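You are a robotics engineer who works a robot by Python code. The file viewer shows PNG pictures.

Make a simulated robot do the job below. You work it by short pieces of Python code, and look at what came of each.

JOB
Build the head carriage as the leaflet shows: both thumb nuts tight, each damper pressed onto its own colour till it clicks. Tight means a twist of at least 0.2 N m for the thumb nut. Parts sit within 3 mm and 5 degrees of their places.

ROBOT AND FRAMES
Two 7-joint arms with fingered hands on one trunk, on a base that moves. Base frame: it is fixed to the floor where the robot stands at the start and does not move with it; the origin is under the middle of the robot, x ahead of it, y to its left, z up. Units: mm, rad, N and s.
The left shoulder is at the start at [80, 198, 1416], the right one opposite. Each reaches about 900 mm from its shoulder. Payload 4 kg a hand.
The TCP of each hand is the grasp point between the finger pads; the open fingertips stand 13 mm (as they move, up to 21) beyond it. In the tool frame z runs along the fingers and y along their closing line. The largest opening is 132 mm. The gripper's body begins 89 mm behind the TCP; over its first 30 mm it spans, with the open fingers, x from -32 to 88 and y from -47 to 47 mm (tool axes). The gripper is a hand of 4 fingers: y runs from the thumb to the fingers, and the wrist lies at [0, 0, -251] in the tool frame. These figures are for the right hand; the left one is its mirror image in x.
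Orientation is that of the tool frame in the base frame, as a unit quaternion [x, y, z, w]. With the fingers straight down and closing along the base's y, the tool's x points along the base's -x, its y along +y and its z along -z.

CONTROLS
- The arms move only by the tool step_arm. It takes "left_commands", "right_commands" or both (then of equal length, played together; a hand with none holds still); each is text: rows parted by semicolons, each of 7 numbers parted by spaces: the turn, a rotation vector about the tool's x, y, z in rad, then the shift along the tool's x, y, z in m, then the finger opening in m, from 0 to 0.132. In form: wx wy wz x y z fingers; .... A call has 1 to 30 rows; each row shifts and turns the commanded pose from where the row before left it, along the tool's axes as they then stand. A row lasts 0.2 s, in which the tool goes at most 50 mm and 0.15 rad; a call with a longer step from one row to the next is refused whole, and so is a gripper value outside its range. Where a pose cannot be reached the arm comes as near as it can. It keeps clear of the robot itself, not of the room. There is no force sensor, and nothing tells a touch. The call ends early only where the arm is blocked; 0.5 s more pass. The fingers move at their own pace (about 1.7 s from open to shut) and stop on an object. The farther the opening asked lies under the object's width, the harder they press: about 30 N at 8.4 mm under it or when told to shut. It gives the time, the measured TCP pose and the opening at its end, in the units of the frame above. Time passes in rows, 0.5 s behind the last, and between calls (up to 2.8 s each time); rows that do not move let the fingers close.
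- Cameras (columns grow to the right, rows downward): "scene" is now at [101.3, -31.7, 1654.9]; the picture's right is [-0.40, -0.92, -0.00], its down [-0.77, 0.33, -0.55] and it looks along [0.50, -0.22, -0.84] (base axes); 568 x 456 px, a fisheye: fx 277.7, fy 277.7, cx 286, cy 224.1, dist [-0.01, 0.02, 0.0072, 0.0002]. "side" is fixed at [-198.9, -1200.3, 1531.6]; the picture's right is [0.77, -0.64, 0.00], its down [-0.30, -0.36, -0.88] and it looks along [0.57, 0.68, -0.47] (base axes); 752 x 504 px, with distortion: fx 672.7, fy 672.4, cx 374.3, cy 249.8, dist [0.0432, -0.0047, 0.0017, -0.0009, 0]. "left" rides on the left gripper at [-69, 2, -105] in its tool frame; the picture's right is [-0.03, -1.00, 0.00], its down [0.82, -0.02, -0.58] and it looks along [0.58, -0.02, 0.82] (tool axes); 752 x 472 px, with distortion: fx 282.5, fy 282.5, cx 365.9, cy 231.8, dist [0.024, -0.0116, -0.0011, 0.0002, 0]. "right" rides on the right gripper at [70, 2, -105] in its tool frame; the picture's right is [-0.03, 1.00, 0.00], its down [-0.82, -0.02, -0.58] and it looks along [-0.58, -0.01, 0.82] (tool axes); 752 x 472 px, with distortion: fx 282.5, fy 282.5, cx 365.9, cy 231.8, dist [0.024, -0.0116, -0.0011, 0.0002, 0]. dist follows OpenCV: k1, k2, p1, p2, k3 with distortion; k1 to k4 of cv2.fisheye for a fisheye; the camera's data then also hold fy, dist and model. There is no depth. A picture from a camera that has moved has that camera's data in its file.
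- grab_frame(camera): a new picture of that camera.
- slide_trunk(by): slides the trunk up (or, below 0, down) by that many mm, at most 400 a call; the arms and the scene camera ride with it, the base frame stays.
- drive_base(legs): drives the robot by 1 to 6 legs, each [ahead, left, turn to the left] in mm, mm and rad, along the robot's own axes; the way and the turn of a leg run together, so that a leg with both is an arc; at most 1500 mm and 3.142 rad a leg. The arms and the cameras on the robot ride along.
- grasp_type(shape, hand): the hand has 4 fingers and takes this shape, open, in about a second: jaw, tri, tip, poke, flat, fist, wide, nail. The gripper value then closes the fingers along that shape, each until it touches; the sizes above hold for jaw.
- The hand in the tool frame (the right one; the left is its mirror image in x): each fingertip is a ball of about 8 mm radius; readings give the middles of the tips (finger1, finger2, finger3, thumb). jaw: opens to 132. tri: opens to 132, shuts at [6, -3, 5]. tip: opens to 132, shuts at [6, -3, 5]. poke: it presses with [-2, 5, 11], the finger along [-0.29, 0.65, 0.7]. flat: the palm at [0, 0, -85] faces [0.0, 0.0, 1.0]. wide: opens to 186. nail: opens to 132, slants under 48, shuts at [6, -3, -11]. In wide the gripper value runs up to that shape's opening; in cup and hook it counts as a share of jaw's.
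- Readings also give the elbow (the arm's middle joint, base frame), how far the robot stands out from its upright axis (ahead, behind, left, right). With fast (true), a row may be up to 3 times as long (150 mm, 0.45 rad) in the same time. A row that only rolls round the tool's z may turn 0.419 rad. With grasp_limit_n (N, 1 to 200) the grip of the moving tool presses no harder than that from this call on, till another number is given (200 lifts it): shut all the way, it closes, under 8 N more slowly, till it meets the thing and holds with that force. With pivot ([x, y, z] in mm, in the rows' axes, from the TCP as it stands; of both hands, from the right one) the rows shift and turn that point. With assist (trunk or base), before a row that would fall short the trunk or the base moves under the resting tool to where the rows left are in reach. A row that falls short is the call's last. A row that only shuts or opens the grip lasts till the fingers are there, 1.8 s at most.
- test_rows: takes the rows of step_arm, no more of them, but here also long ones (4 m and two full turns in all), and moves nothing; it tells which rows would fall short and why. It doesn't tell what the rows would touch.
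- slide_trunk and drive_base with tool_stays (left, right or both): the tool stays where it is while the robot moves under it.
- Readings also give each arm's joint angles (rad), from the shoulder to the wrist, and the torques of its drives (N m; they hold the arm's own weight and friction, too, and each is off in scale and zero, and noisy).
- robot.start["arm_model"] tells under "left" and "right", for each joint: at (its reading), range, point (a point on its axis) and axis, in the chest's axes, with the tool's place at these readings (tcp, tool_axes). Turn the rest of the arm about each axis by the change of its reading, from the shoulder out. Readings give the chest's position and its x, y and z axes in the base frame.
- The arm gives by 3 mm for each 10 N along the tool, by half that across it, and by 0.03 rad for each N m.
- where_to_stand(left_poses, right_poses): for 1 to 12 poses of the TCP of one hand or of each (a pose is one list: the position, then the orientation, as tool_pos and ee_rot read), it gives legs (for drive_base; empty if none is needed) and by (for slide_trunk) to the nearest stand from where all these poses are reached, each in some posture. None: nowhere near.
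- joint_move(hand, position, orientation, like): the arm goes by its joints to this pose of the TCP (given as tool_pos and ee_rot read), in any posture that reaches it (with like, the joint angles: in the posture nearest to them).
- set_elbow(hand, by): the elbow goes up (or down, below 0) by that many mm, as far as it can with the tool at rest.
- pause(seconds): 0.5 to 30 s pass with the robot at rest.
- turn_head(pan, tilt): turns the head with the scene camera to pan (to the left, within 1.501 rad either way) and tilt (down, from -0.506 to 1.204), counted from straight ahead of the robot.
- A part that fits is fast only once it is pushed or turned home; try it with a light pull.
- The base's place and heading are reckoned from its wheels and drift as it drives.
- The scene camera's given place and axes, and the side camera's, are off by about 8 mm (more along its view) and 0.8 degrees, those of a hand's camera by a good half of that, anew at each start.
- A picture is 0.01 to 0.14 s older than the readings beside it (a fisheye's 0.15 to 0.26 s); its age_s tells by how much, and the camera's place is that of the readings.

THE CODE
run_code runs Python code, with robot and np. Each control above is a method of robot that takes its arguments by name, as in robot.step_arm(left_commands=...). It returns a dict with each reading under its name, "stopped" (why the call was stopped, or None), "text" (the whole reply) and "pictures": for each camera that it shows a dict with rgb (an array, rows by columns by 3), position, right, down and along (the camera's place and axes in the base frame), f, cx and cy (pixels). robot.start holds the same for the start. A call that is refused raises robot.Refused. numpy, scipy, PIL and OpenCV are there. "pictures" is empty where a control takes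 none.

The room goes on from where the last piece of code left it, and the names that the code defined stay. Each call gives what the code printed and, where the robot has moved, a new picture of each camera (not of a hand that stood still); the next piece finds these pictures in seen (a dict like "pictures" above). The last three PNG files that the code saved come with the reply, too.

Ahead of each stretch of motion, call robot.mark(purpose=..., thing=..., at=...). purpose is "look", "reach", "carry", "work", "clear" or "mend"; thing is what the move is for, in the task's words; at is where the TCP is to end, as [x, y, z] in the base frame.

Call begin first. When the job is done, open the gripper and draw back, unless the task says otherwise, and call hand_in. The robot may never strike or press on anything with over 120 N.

Request:
begin()

```text
The code runs in /workdir/runs/start0.
clock: 0.0
left_tool_pos: [387.2, -28.1, 986.6]
left_ee_rot: [0.0, 1.0, 0.001, 0.0]
left_gripper_width: 132.0
left_shape: jaw
left_fingertips: [[-17.9, 73.9, 4.8], [17.9, 74.6, 5.3], [18.0, -74.0, 4.8], [-18.0, -74.0, 4.3]]
left_joint angles: [-0.634, -0.192, 0.791, 1.443, 1.913, 2.789, -2.168]
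left_joint torques: [-0.34, 12.29, 13.09, 7.3, 0.04, 0.02, -0.1]
left_elbow: [151.6, 143.1, 1132.2]
right_tool_pos: [173.8, -474.9, 985.6]
right_ee_rot: [0.0, 1.0, -0.001, -0.001]
right_gripper_width: 132.0
right_shape: jaw
right_fingertips: [[18.3, 73.7, 5.2], [-18.7, 73.6, 4.5], [-18.4, -75.0, 4.6], [18.1, -73.2, 5.0]]
right_joint angles: [1.25, -0.654, 1.07, 1.587, 2.019, 2.67, -0.801]
right_joint torques: [0.14, 4.09, 11.52, 7.23, 0.02, -0.08, 0.06]
right_elbow: [82.0, -196.2, 1147.4]
trunk travel left (down, up): [-825.0, 15.0]
robot x, y, heading: [0.9, -1.6, -0.004]
stands out: [482.0, 275.0, 297.0, 557.0]
chest position: [1.7, -1.7, 1414.8]
chest axes: [[1.0, 0.0, -0.001], [0.0, 1.0, 0.001], [0.001, -0.001, 1.0]]
head pan, tilt: [-0.408, 0.991]
at 0 s; pictures: scene, right, left, side
```

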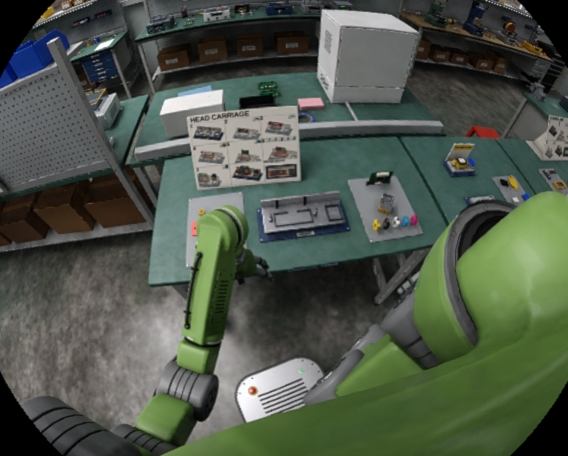

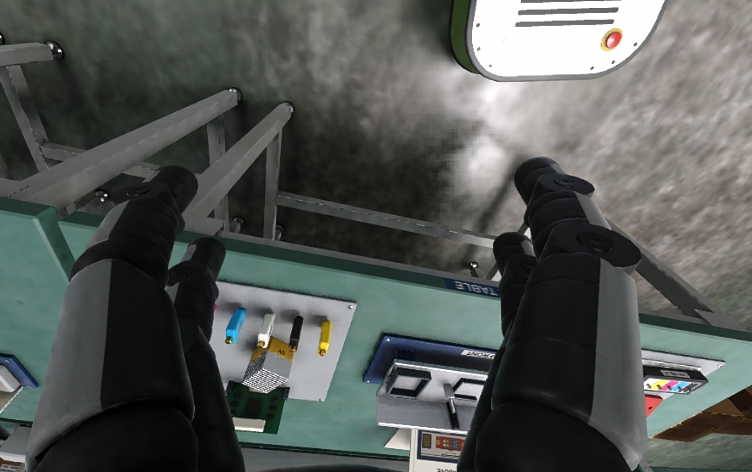

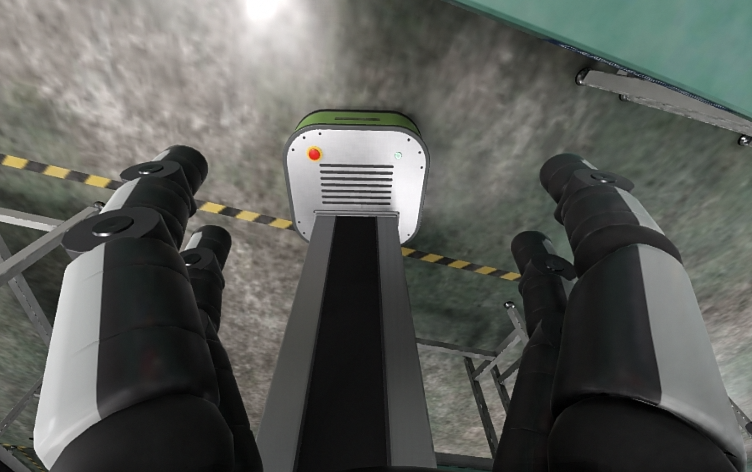

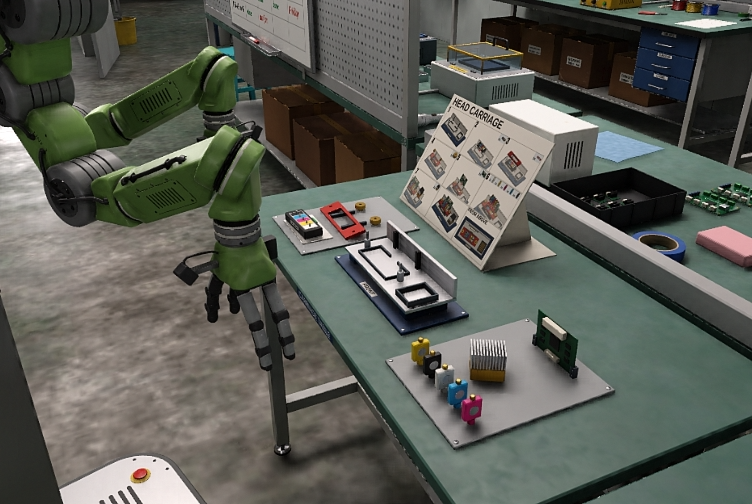

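```python
from PIL import Image
import cv2, json
S=robot.start
print(S.keys())
for k,p in S['pictures'].items():
    print(k,{a:(b if a!='rgb' else b.shape) for a,b in p.items()})
print(S['arm_model'])
def crop(p,x0,y0,x1,y1,s,name):
    im=p['rgb'] if isinstance(p,dict) else p
    Image.fromarray(im[y0:y1,x0:x1]).resize(((x1-x0)*s,(y1-y0)*s),Image.LANCZOS).save(name)
P=S['pictures']
crop(P['scene'],170,95,320,200,7,'a.png')
crop(P['side'],390,85,570,280,6,'b.png')
crop(P['side'],260,180,630,460,4,'c.png')
```

```text
dict_keys(['stopped', 'text', 'clock', 'left_tool_pos', 'left_ee_rot', 'left_gripper_width', 'left_shape', 'left_fingertips', 'left_joint angles', 'left_joint torques', 'left_elbow', 'right_tool_pos', 'right_ee_rot', 'right_gripper_width', 'right_shape', 'right_fingertips', 'right_joint angles', 'right_joint torques', 'right_elbow', 'trunk travel left (down, up)', 'robot x, y, heading', 'stands out', 'chest position', 'chest axes', 'head pan, tilt', 'pictures', 'arm_model'])
scene {'position': array([ 101.3,  -31.7, 1654.9]), 'right': array([-3.965e-01, -9.180e-01, -5.000e-04]), 'down': array([-0.769 ,  0.3324, -0.546 ]), 'along': array([ 0.5014, -0.2161, -0.8378]), 'f': 277.7, 'cx': 286.0, 'cy': 224.1, 'fy': 277.7, 'dist': array([-0.01  ,  0.02  ,  0.0072,  0.0002]), 'model': 'fisheye', 'age_s': 0.213, 'rgb': (456, 568, 3)}
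right {'position': array([ 102.9, -474.1, 1090.3]), 'right': array([0.0256, 0.9997, 0.0018]), 'down': array([ 0.8171, -0.0219,  0.5761]), 'along': array([ 0.576 , -0.0133, -0.8173]), 'f': 282.5, 'cx': 365.9, 'cy': 231.8, 'fy': 282.5, 'dist': array([ 0.024 , -0.0116, -0.0011,  0.0002,  0.    ]), 'model': 'radial', 'age_s': 0.1, 'rgb': (472, 752, 3)}
left {'position': array([ 457.7,  -26.9, 1090.8]), 'right': array([ 0.0251, -0.9997, -0.0018]), 'down': array([-0.8159, -0.0216,  0.5779]), 'along': array([-0.5777, -0.013 , -0.8161]), 'f': 282.5, 'cx': 365.9, 'cy': 231.8, 'fy': 282.5, 'dist': array([ 0.024 , -0.0116, -0.0011,  0.0002,  0.    ]), 'model': 'radial', 'age_s': 0.096, 'rgb': (472, 752, 3)}
side {'position': array([ -198.9, -1200.3,  1531.6]), 'right': array([ 0.7673, -0.6413,  0.    ]), 'down': array([-0.2998, -0.3586, -0.884 ]), 'along': array([ 0.567 ,  0.6783, -0.4674]), 'f': 672.7, 'cx': 374.3, 'cy': 249.8, 'fy': 672.4, 'dist': array([ 0.0432, -0.0047,  0.0017, -0.0009,  0.    ]), 'model': 'radial', 'age_s': 0.086, 'rgb': (504, 752, 3)}
{'left': {'at': [-0.63338, -0.19268, 0.79098, 1.44356, 1.91218, 2.78991, -2.16683], 'range': [[-1.8675, 1.8675], [-1.15192, 2.16421], [-0.45379, 1.65806], [0.03491, 2.56563], [-2.86234, 2.86234], [-2.86234, 2.86234], [-3.00197, 3.00197]], 'point': [[78.5, 199.0, 100.1], [78.6, 198.9, 0.0], [52.9, 217.8, -164.8], [153.2, 144.0, -283.2], [236.5, 82.9, -270.8], [385.4, -26.5, -176.4], [385.5, -26.5, -246.4]], 'axis': [[-0.001, 0.001, 1.0], [-0.5919, -0.806, 0.0002], [-0.5919, -0.806, 0.0002], [-0.5919, -0.806, 0.0002], [-0.7178, 0.527, -0.4551], [-0.4866, 0.7171, 0.4989], [-0.0011, 0.001, 1.0]], 'slides': [False, False, False, False, False, False, False], 'tcp': [385.7, -26.7, -427.7], 'tool_axes': [[-1.0, 0.0001, -0.0011], [0.0001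, 1.0, -0.001], [0.0011, -0.001, -1.0]]}, 'right': {'at': [1.25, -0.65467, 1.07006, 1.5865, 2.019, 2.66966, -0.8018], 'range': [[-1.8675, 1.8675], [-1.15192, 2.16421], [-0.45379, 1.65806], [0.03491, 2.56563], [-2.86234, 2.86234], [-2.86234, 2.86234], [-3.00197, 3.00197]], 'point': [[78.5, -196.1, 100.5], [78.6, -196.2, 0.4], [46.5, -99.3, -132.9], [78.4, -195.0, -271.9], [111.1, -293.4, -263.7], [170.5, -472.2, -176.8], [170.5, -472.3, -246.8]], 'axis': [[0.001, -0.001, -1.0], [-0.949, -0.3154, -0.0006], [-0.949, -0.3154, -0.0006], [-0.949, -0.3154, -0.0006], [0.2861, -0.8617, 0.419], [0.6027, -0.6228, -0.4988], [0.0011, -0.0011, -1.0]], 'slides': [False, False, False, False, False, False, False], 'tcp': [170.7, -472.5, -428.2], 'tool_axes': [[-1.0, -0.0001, -0.0011], [-0.0001, 1.0, -0.0011], [0.0011, -0.0011, -1.0]]}}
at 0 s; pictures: a.png, b.png, c.png
```

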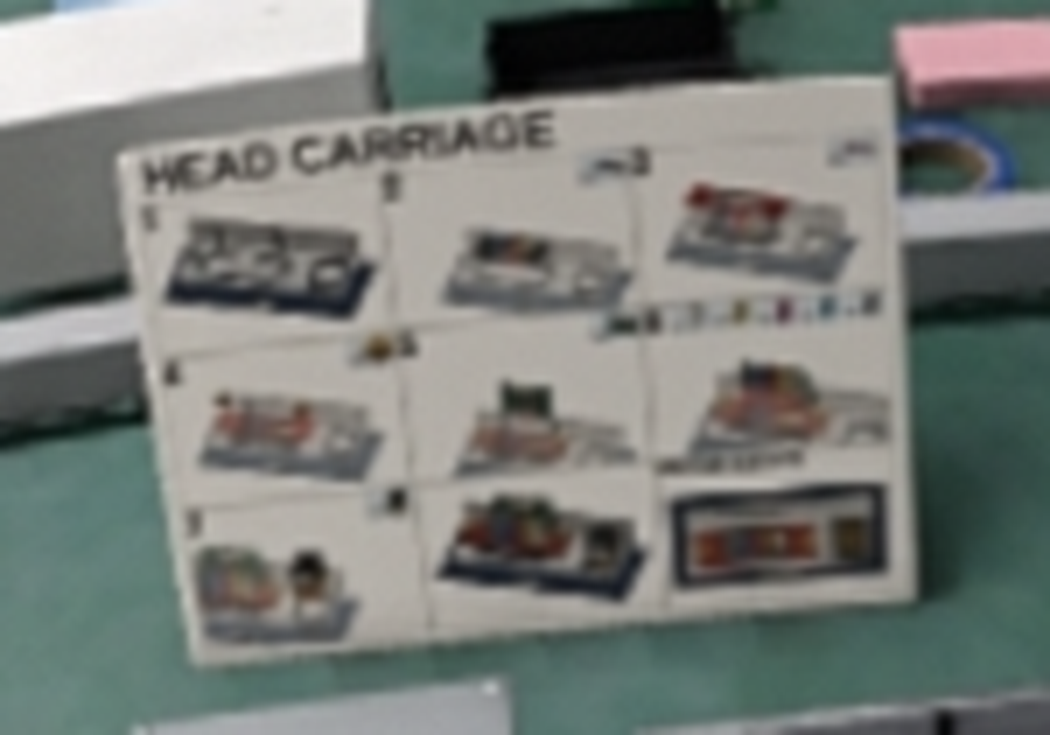

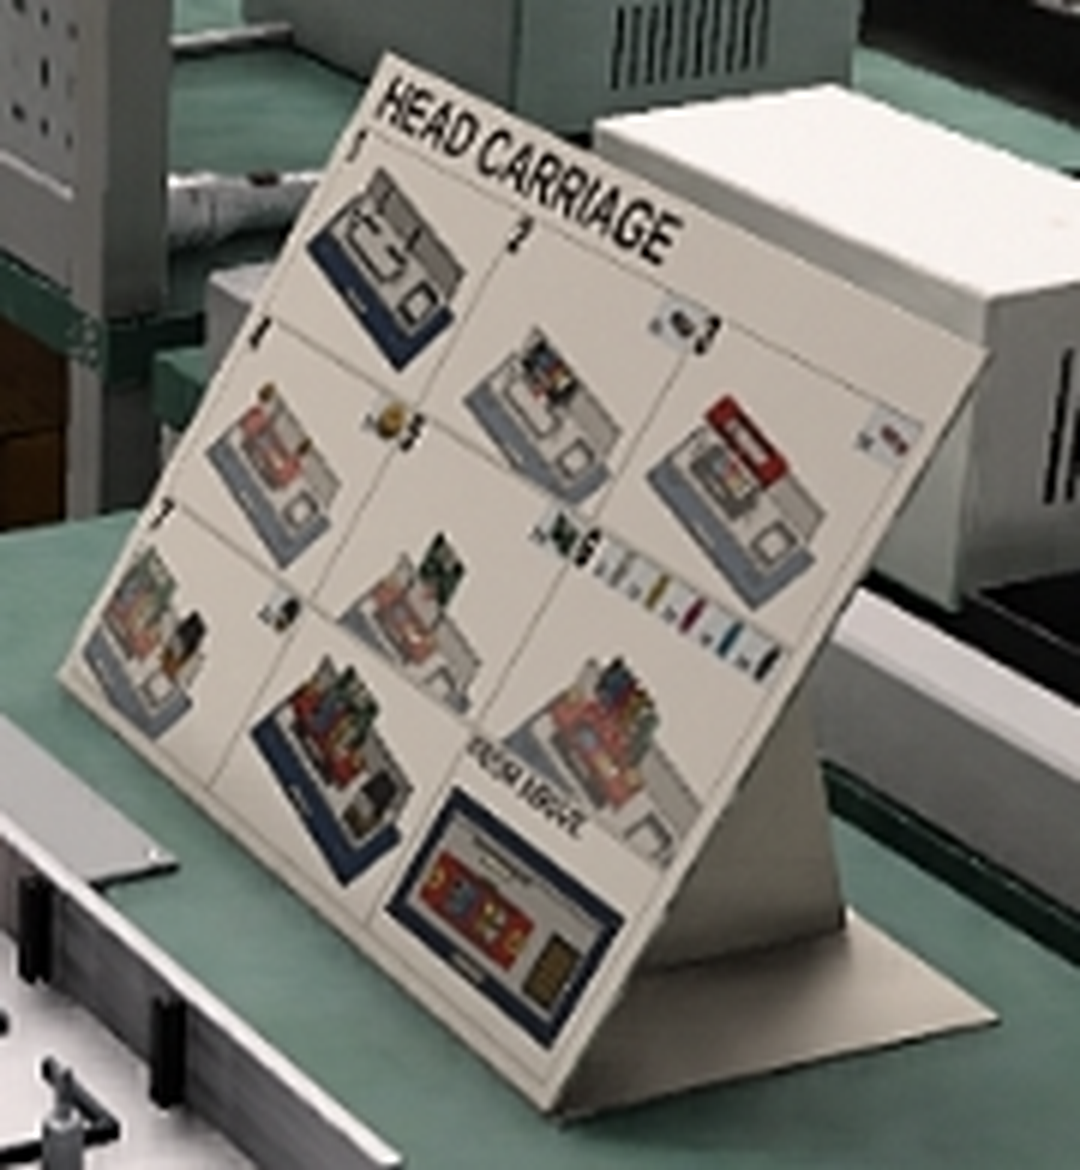

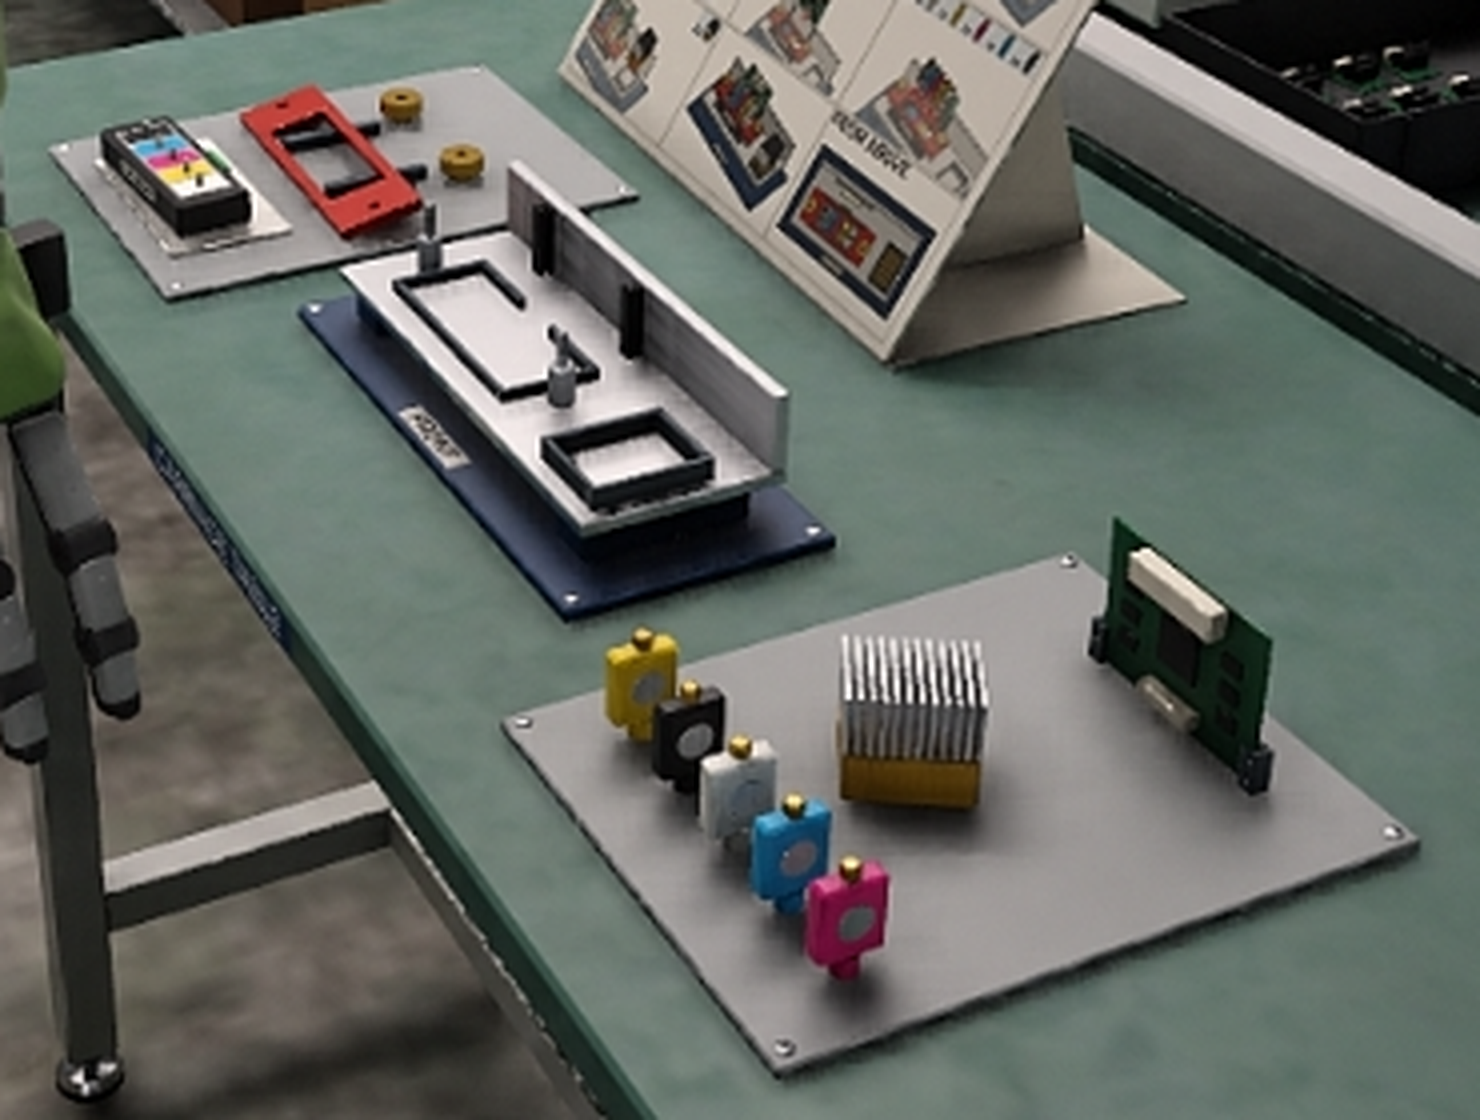

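```python
import numpy as np
from scipy.spatial.transform import Rotation as Rot
np.set_printoptions(precision=2,suppress=True,linewidth=150)
def Kmat(p): return np.array([[p['f'],0,p['cx']],[0,p['fy'],p['cy']],[0,0,1.]])
def Rcam(p):
    R=np.array([p['right'],p['down'],p['along']],float).T
    u,s,vt=np.linalg.svd(R); return u@vt
def undist(p,uv):
    uv=np.array(uv,float).reshape(-1,1,2)
    if p['model']=='fisheye': n=cv2.fisheye.undistortPoints(uv,Kmat(p),np.array(p['dist'],float))
    else: n=cv2.undistortPointsIter(uv,Kmat(p),np.array(p['dist'],float),None,None,(3,100,1e-9))
    return n.reshape(-1,2)
def ray(p,uv):
    n=undist(p,uv)[0]; d=Rcam(p)@np.array([n[0],n[1],1.]); return np.array(p['position'],float),d/np.linalg.norm(d)
def proj(p,X):
    X=np.array(X,float).reshape(-1,3); c=(X-p['position'])@Rcam(p)
    x=c[:,0]/c[:,2]; y=c[:,1]/c[:,2]; d=p['dist']
    if p['model']=='fisheye':
        r=np.hypot(c[:,0],c[:,1])+1e-12; th=np.arctan2(r,c[:,2])
        td=th*(1+d[0]*th**2+d[1]*th**4+d[2]*th**6+d[3]*th**8)
        xd=c[:,0]/r*td; yd=c[:,1]/r*td
    else:
        r2=x*x+y*y; k=1+d[0]*r2+d[1]*r2**2+d[4]*r2**3
        xd=x*k+2*d[2]*x*y+d[3]*(r2+2*x*x); yd=y*k+d[2]*(r2+2*y*y)+2*d[3]*x*y
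    return np.stack([p['f']*xd+p['cx'],p['fy']*yd+p['cy']],1)
def onz(p,uv,z):
    o,d=ray(p,uv); return o+d*(z-o[2])/d[2]
def tri(*obs):
    A=np.zeros((3,3));b=np.zeros(3);rs=[]
    for p,uv in obs:
        o,d=ray(p,uv); M=np.eye(3)-np.outer(d,d); A+=M;b+=M@o; rs.append((o,M))
    X=np.linalg.solve(A,b)
    return X,[round(float(np.linalg.norm(M@(X-o))),1) for o,M in rs]
from PIL import ImageDraw
def zoom(p,x0,y0,x1,y1,s,name,step=10,pts=None):
    im=p['rgb'] if isinstance(p,dict) else p
    I=Image.fromarray(im[y0:y1,x0:x1]).resize(((x1-x0)*s,(y1-y0)*s),Image.BICUBIC)
    D=ImageDraw.Draw(I)
    for x in range((x0+step-1)//step*step,x1,step):
        X=(x-x0+.5)*s; D.line([X,0,X,6],fill=(255,255,0)); D.text((X-8,7),str(x),fill=(255,255,0))
    for y in range((y0+step-1)//step*step,y1,step):
        Y=(y-y0+.5)*s; D.line([0,Y,6,Y],fill=(255,255,0)); D.text((8,Y-5),str(y),fill=(255,255,0))
    if pts is not None:
        for u,v in pts:
            X=(u-x0+.5)*s;Y=(v-y0+.5)*s; D.line([X-4,Y,X+4,Y],fill=(0,255,0)); D.line([X,Y-4,X,Y+4],fill=(0,255,0))
    I.save(name)
zoom(P['scene'],240,160,440,260,7,'a.png')
zoom(P['right'],190,260,752,472,3,'b.png',20)
zoom(P['side'],265,190,465,310,8,'c.png')
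```

```text
at 0 s; pictures: a.png, b.png, c.png
```

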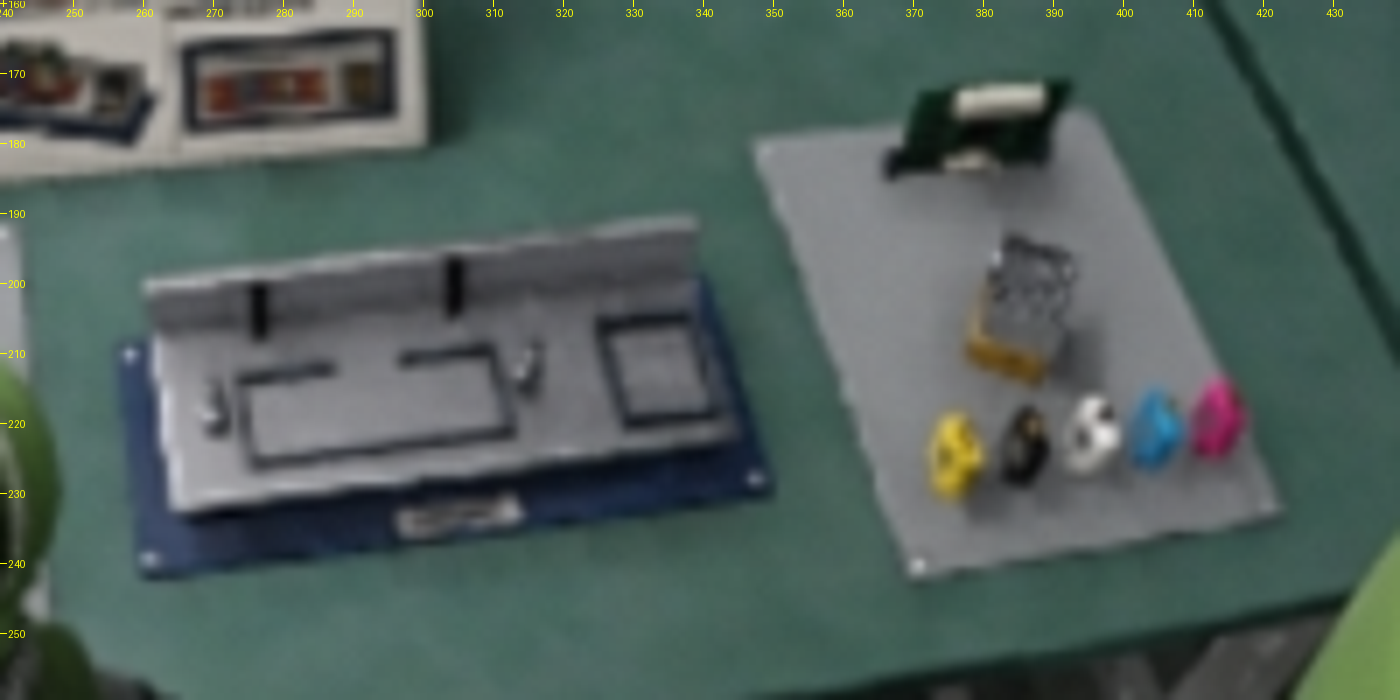

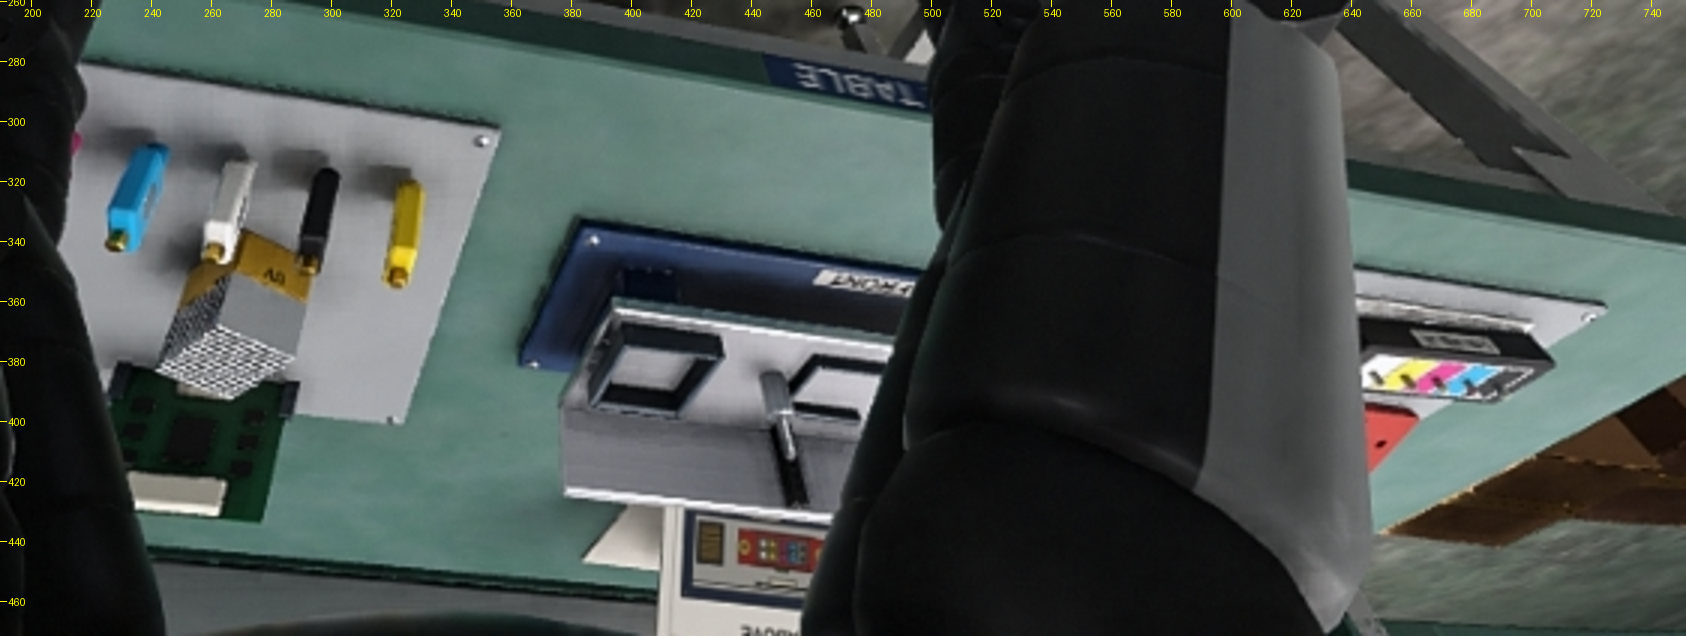

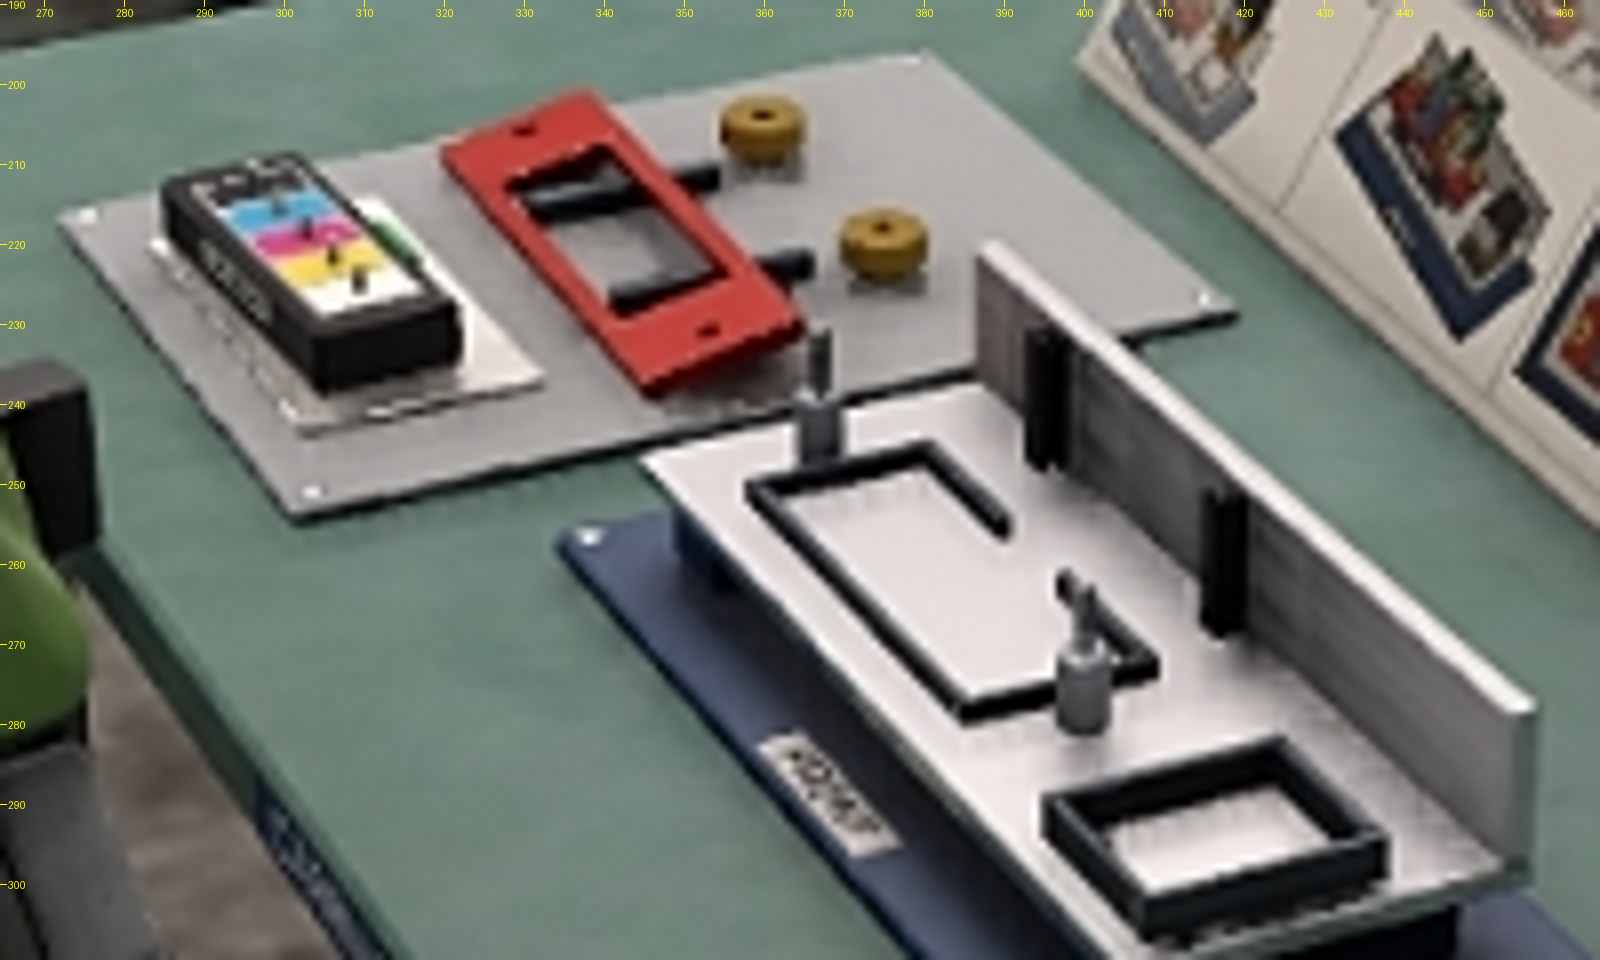

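```python
zoom(P['side'],380,290,630,460,6,'a.png')
zoom(P['scene'],175,180,275,280,8,'b.png')
sc,sd,rh=P['scene'],P['side'],P['right']
def z2(x,y,x0,y0,s): return (x0+x/s-.5,y0+y/s-.5)
pts={
'blueFR':[(sc,z2(756,478,240,160,7)),(sd,z2(571,598,260,180,4)),(rh,z2(594,240,190,260,3))],
'blueFL':[(sc,z2(150,558,240,160,7)),(sd,z2(590,537,265,190,8))],
'blueBR':[(sd,z2(813,531,260,180,4)),(rh,z2(534,364,190,260,3))],
'matRFL':[(sc,z2(918,566,240,160,7)),(sd,z2(523,721,260,180,4)),(rh,z2(482,141,190,260,3))],
'matRFR':[(sc,z2(1268,507,240,160,7)),(sd,z2(785,1047,260,180,4))],
'matRBL':[(sc,z2(768,150,240,160,7)),(sd,z2(1069,561,260,180,4)),(rh,z2(391,420,190,260,3))],
'matLFL':[(sd,z2(88,214,265,190,8)),(rh,z2(1590,317,190,260,3))],
}
T={}
for k,o in pts.items():
    T[k],e=tri(*o); print(k,T[k],e)
```

```text
blueFR [ 498.24 -446.64  823.3 ] [3.1, 1.3, 3.3]
blueFL [ 579.45 -142.58  820.44] [1.6, 1.6]
blueBR [ 618.97 -483.49  827.71] [1.5, 1.5]
matRFL [ 420.03 -500.68  821.93] [4.8, 2.4, 3.6]
matRFR [ 365.95 -706.51  821.63] [2.9, 2.9]
matRBL [ 694.61 -574.69  822.4 ] [5.7, 4.0, 5.0]
matLFL [580.95 113.09 828.42] [0.3, 0.3]
at 0 s; pictures: a.png, b.png
```

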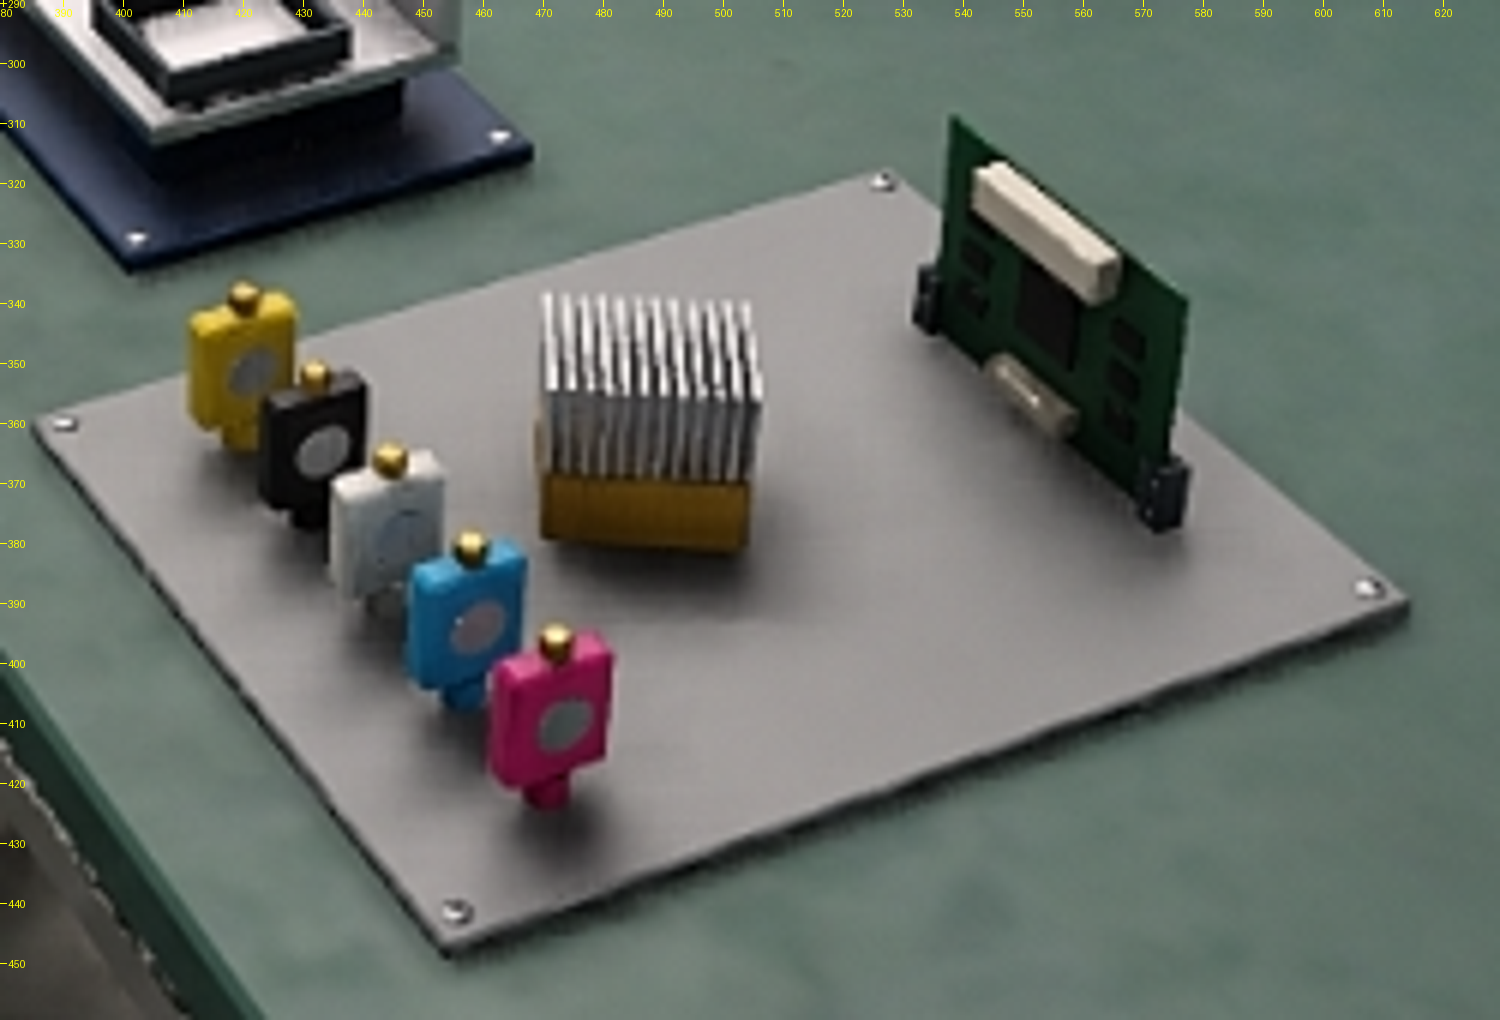

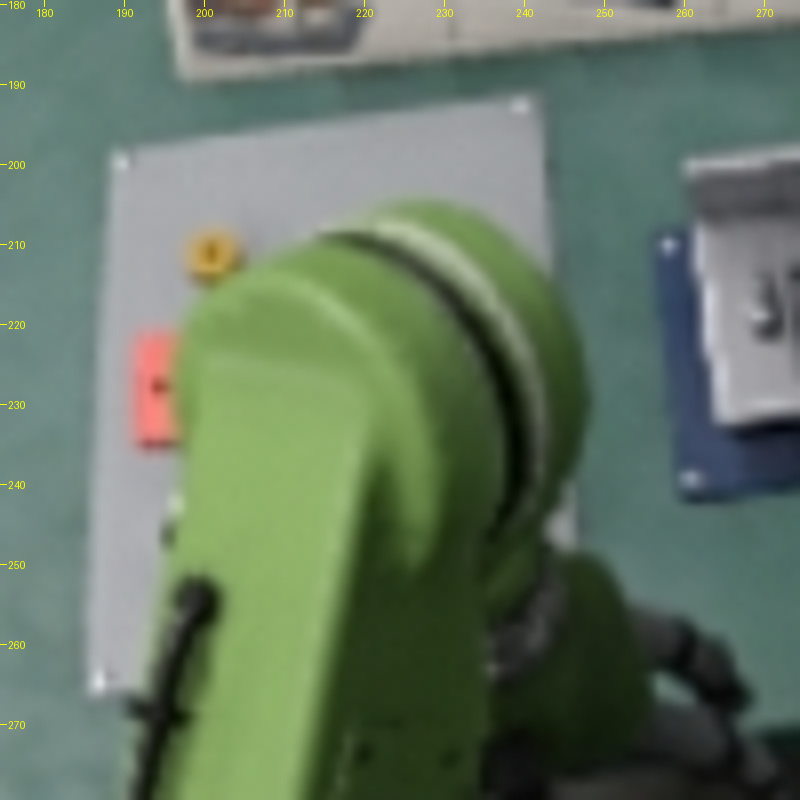

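```python
th=np.radians(-14.95)
Rb=Rot.from_euler('z',th).as_matrix()
def toB(X): return np.array(X)@Rb
def frB(X): return Rb@np.array(X,float)
for k in T: print(k,toB(T[k]))
def A(x,y): return z2(x,y,265,190,8)
def B_(x,y): return z2(x,y,380,290,6)
def C(x,y): return z2(x,y,240,160,7)
def D_(x,y): return z2(x,y,190,260,3)
def E(x,y): return z2(x,y,175,180,8)
pts={
'matLBL':[(sd,A(912,60)),(sc,E(121,163))],
'matLBR':[(sd,A(1204,299)),(sc,E(521,105))],
'matLFL':[(sd,A(88,214)),(sc,E(98,682))],
'nutL':[(sd,A(763,115)),(sc,E(212,253))],
'holeL':[(sd,A(524,131)),(sc,E(158,386)),(rh,D_(1381,443))],
'wallTR':[(sd,A(1525,706)),(sc,C(697,221)),(rh,D_(566,493))],
'wallTL':[(sd,A(985,245)),(sc,C(146,287))],
'plateFL':[(sd,A(640,458)),(sc,C(171,510))],
'plateFR':[(sd,B_(152,130)),(rh,D_(613,298))],
'studRtop':[(sd,A(1085,587)),(rh,D_(791,456))],
'yel':[(sd,B_(243,292)),(rh,D_(398,279))],
'blk':[(sd,B_(315,370)),(rh,D_(309,266))],
'wht':[(sd,B_(390,455)),(rh,D_(213,256))],
'cyn':[(sd,B_(470,543)),(rh,D_(116,243))],
'pcbTL':[(sd,B_(952,116)),(sc,C(917,92)),(rh,D_(262,521))],
'pcbTR':[(sd,B_(1187,300)),(sc,C(1071,82))],
'leafBL':[(sd,z2(58,680,390,85,6)),(sc,z2(192,664,170,95,7))],
'leafBR':[(sd,z2(553,1112,390,85,6)),(sc,z2(917,598,170,95,7))],
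'leafTL':[(sd,z2(387,54,390,85,6)),(sc,z2(117,155,170,95,7))],
'leafTR':[(sd,z2(987,350,390,85,6)),(sc,z2(892,77,170,95,7))],
}
for k,o in pts.items():
    T[k],e=tri(*o); print(k,toB(T[k]),e)
print('edge',toB(onz(sd,(300,292),818)),toB(onz(sd,(420,457),818)))
for n,uv,z in [('nutR',A(883,228),845),('holeR',A(708,331),840),('pW',A(359,288),850),('pY',A(333,263),850),('pM',A(306,239),850),('pC',A(280,214),850),('headFL',A(163,182),850),('headFR',A(322,335),850),('headBR',A(458,305),850),('headBL',A(298,153),850)]:
    print(n,toB(onz(sd,uv,z)))
```

```text
blueFR [ 596.6  -302.99  823.3 ]
blueFL [596.62  11.73 820.44]
blueBR [ 722.75 -307.44  827.71]
matRFL [ 534.98 -375.37  821.93]
matRFR [ 535.83 -588.19  821.63]
matRBL [ 819.35 -376.05  822.4 ]
matLFL [532.11 259.13 828.42]
matLBL [821.86 281.8  816.1 ] [2.7, 2.7]
matLBR [822.15  75.36 818.47] [2.7, 2.7]
matLFL [534.93 279.71 816.78] [3.5, 3.5]
nutL [743.48 226.38 833.42] [2.4, 2.4]
holeL [673.42 249.24 832.87] [0.8, 3.7, 4.0]
wallTR [ 711.86 -289.94  896.08] [2.2, 4.2, 3.7]
wallTL [710.21  -2.77 892.95] [2.0, 2.0]
plateFL [606.08  -1.73 848.97] [2.2, 2.2]
plateFR [ 604.6  -295.09  853.69] [2.7, 2.7]
studRtop [ 645.67 -194.42  897.06] [0.6, 0.6]
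yel [ 575.57 -405.84  875.21] [1.4, 1.4]
blk [ 576.29 -445.12  874.42] [1.7, 1.7]
wht [ 575.84 -486.02  875.28] [1.2, 1.2]
cyn [ 575.75 -526.01  875.33] [1.4, 1.4]
pcbTL [ 786.56 -442.66  896.16] [2.6, 4.4, 5.0]
pcbTR [ 788.21 -538.67  894.54] [2.7, 2.7]
leafBL [870.05 252.93 817.17] [1.4, 1.4]
leafBR [ 850.55 -173.46  820.14] [2.9, 2.9]
leafTL [1016.32  244.43 1080.82] [2.3, 2.3]
leafTR [ 997.71 -177.5  1082.49] [2.9, 2.9]
edge [472.92 -89.6  818.  ] [ 478.73 -589.29  818.  ]
nutR [735.17 113.98 845.  ]
holeR [663.89  81.31 840.  ]
pW [575.23 131.35 850.  ]
pY [574.12 150.46 850.  ]
pM [572.49 169.4  850.  ]
pC [571.34 189.23 850.  ]
headFL [546.9  225.83 850.  ]
headFR [555.03 106.73 850.  ]
headBR [597.25 108.67 850.  ]
headBL [591.03 228.78 850.  ]
at 0 s; pictures: none, as the robot has not moved
```

```python
from scipy.optimize import least_squares
AM=S['arm_model']
def fk(hand,q):
    m=AM[hand]; Tm=np.eye(4); pts=[]
    for i in range(7):
        a=np.array(m['axis'][i]); a/=np.linalg.norm(a); p=np.array(m['point'][i])
        pts.append(Tm[:3,:3]@p+Tm[:3,3])
        R=Rot.from_rotvec(a*(q[i]-m['at'][i])).as_matrix(); M=np.eye(4); M[:3,:3]=R; M[:3,3]=p-R@p
        Tm=Tm@M
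    return Tm[:3,:3]@np.array(m['tcp'])+Tm[:3,3], Tm[:3,:3]@np.array(m['tool_axes']).T, np.array(pts)
def ik(hand,pos,R,q0):
    rg=np.array(AM[hand]['range']); q0=np.clip(q0,rg[:,0]+1e-3,rg[:,1]-1e-3)
    def f(q):
        p,Rr,_=fk(hand,q); return np.r_[(p-pos),300*Rot.from_matrix(R.T@Rr).as_rotvec(),0.3*(q-q0)]
    r=least_squares(f,q0,bounds=(rg[:,0],rg[:,1])); return r.x,np.linalg.norm(r.fun[:6])
Rdown=np.diag([-1.,1,-1])
def RB(yaw,pitch=0,roll=0):
    # tool orientation in the bench frame; yaw 0: closing along v, tool x toward the robot. pitch>0: fingers swing ahead; roll>0: fingers swing left
    return Rot.from_euler('x',np.radians(roll)).as_matrix()@Rot.from_euler('y',-np.radians(pitch)).as_matrix()@Rot.from_euler('z',np.radians(yaw)).as_matrix()@Rdown
tests=[('left','look',(680,30,1000),180,25),('left','head',(578,170,850),270,0),('left','head',(578,170,850),90,0),('left','nutL',(743,226,835),180,0),('left','nutL',(743,226,835),270,0),('left','studR',(645,-195,885),180,0),('left','studL',(645,-45,885),180,0),('left','hd',(645,-120,950),270,0),
('right','pcb',(787,-490,890),90,0),('right','pcb',(787,-490,890),-90,0),('right','slot',(700,-105,990),90,0),('right','slot',(700,-105,990),-90,0),('right','dY',(576,-405,865),90,0),('right','dY',(576,-405,950),-90,0),('right','port',(645,-80,960),90,0),('right','port',(645,-80,960),-90,0)]
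for u0,dz in [(170,0),(170,-60),(200,0)]:
  print(u0,dz)
  for h,n,p,yw,pt in tests:
    q0=np.array(AM[h]['at']); q0[0]=0; q0[6]=(-2.8+np.radians(yw)) if h=='left' else (0.45-np.radians(yw))
    q,e=ik(h,np.array(p)-[u0,-150,1415+dz],RB(yw,pt),q0); print('  ',h,n,yw,q,round(e,1))
print(onz(rh,(540,80),200),onz(rh,(540,80),300),onz(P['left'],(358,125),250))
```

```text
170 0
   left look 180 [-0.06 -0.25  0.55  1.8   2.42  2.06  0.93] 0.0
   left head 270 [ 0.35 -0.21  0.47  1.44  2.42  2.1   2.07] 0.0
   left head 90 [ 0.35 -0.21  0.47  1.44  2.42  2.1  -1.07] 0.0
   left nutL 180 [0.34 0.59 0.12 0.7  2.63 1.69 0.71] 0.0
   left nutL 270 [0.34 0.59 0.12 0.7  2.63 1.69 2.28] 0.0
   left studR 180 [-0.55  0.23  0.34  1.15  2.41  2.12  1.39] 0.0
   left studL 180 [-0.23 -0.01  0.43  1.35  2.35  2.22  1.01] 0.0
   left hd 270 [-0.4   0.08  0.49  1.38  2.14  2.52  2.54] 0.0
   right pcb 90 [ 0.26  0.67  0.19  0.62  2.58  1.79 -0.82] 0.0
   right pcb -90 [0.26 0.67 0.19 0.62 2.58 1.79 2.32] 0.0
   right slot 90 [-0.49  0.35  0.55  0.99  2.22  2.42 -0.43] 0.0
   right slot -90 [-0.49  0.35  0.55  0.99  2.22  2.42  2.71] 0.0
   right dY 90 [ 0.18 -0.38  0.7   1.38  2.42  2.11 -0.9 ] 0.0
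   right dY -90 [ 0.18 -0.45  0.92  1.46  2.17  2.49  1.99] 0.0
   right port 90 [-0.59  0.19  0.58  1.1   2.24  2.39 -0.31] 0.0
   right port -90 [-0.59  0.19  0.58  1.1   2.24  2.39  2.83] 0.0
170 -60
   left look 180 [-0.06 -0.19  0.64  1.85  2.24  2.35  0.74] 0.0
   left head 270 [ 0.35 -0.25  0.58  1.53  2.24  2.39  1.89] 0.0
   left head 90 [ 0.35 -0.25  0.58  1.53  2.24  2.39 -1.25] 0.0
   left nutL 180 [0.34 0.48 0.26 0.87 2.49 1.98 0.58] 0.0
   left nutL 270 [0.34 0.48 0.26 0.87 2.49 1.98 2.15] 0.0
   left studR 180 [-0.55  0.21  0.41  1.25  2.22  2.41  1.2 ] 0.0
   left studL 180 [-0.23 -0.02  0.53  1.44  2.13  2.54  0.79] 0.0
   left hd 270 [-0.4   0.02  0.73  1.31  1.84  2.86  2.25] 0.0
   right pcb 90 [ 0.26  0.59  0.35  0.73  2.45  2.06 -0.96] 0.0
   right pcb -90 [0.26 0.59 0.35 0.73 2.45 2.06 2.19] 0.0
   right slot 90 [-0.49  0.36  0.68  0.99  1.99  2.71 -0.67] 0.0
   right slot -90 [-0.49  0.36  0.68  0.99  1.99  2.71  2.48] 0.0
   right dY 90 [ 0.18 -0.43  0.84  1.45  2.25  2.37 -1.07] 0.0
   right dY -90 [ 0.18 -0.56  1.22  1.36  1.98  2.71  1.81] 0.0
   right port 90 [-0.59  0.19  0.7   1.11  2.    2.69 -0.55] 0.0
   right port -90 [-0.59  0.19  0.7   1.11  2.    2.69  2.59] 0.0
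200 0
   left look 180 [-0.06 -0.33  0.55  1.9   2.41  2.07  0.92] 0.0
   left head 270 [ 0.39 -0.3   0.49  1.52  2.42  2.11  2.03] 0.0
   left head 90 [ 0.39 -0.3   0.49  1.52  2.42  2.11 -1.11] 0.0
   left nutL 180 [0.37 0.41 0.22 0.86 2.58 1.8  0.64] 0.0
   left nutL 270 [0.37 0.41 0.22 0.86 2.58 1.8  2.22] 0.0
   left studR 180 [-0.59  0.13  0.37  1.25  2.38  2.17  1.4 ] 0.0
   left studL 180 [-0.25 -0.11  0.46  1.45  2.33  2.26  1.01] 0.0
   left hd 270 [-0.43 -0.02  0.51  1.47  2.09  2.59  2.52] 0.0
   right pcb 90 [ 0.28  0.47  0.34  0.76  2.52  1.91 -0.89] 0.0
   right pcb -90 [0.28 0.47 0.34 0.76 2.52 1.91 2.25] 0.0
   right slot 90 [-0.52  0.23  0.62  1.08  2.16  2.5  -0.47] 0.0
   right slot -90 [-0.52  0.23  0.62  1.08  2.16  2.5   2.67] 0.0
   right dY 90 [ 0.19 -0.49  0.72  1.47  2.42  2.11 -0.91] 0.0
   right dY -90 [ 0.19 -0.57  0.93  1.55  2.17  2.49  1.97] 0.0
   right port 90 [-0.63  0.09  0.63  1.18  2.2   2.45 -0.32] 0.0
   right port -90 [-0.63  0.09  0.63  1.18  2.2   2.45  2.83] 0.0
[228.58   7.59 200.  ] [214.46 -46.51 300.  ] [236.97  -8.21 250.  ]
at 0 s; pictures: none, as the robot has not moved
```

```python
def grab(cam,n=1):
    acc=None
    for i in range(n):
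        r=robot.grab_frame(camera=cam); p=dict(r['pictures'][cam])
        acc=p['rgb'].astype(float) if acc is None else acc+p['rgb']
    p['rgb']=np.clip(acc/n+.5,0,255).astype(np.uint8); p['r']={k:v for k,v in r.items() if k!='pictures'}
    return p
sd0=grab('side',6); print(sd0['r'])
def rect(p,O,ex,ey,w,h,s,name=None,interp=cv2.INTER_CUBIC):
    xs,ys=np.meshgrid((np.arange(int(w*s))+.5)/s,(np.arange(int(h*s))+.5)/s)
    X=np.array(O)+xs.reshape(-1,1)*np.array(ex)+ys.reshape(-1,1)*np.array(ey)
    uv=proj(p,X).astype(np.float32)
    im=cv2.remap(p['rgb'],uv[:,0].reshape(xs.shape),uv[:,1].reshape(xs.shape),interp)
    if name: Image.fromarray(im).save(name)
    return im
ex=T['leafTR']-T['leafTL']; w=np.linalg.norm(ex); ey=T['leafBL']-T['leafTL']; h=np.linalg.norm(ey)
rect(sd0,T['leafTL'],ex/w,ey/h,w,h,3.5,'a.png',cv2.INTER_LANCZOS4)
```

```text
{'stopped': None, 'text': 'taken', 'taken': ''}
at 0 s; pictures: a.png
```

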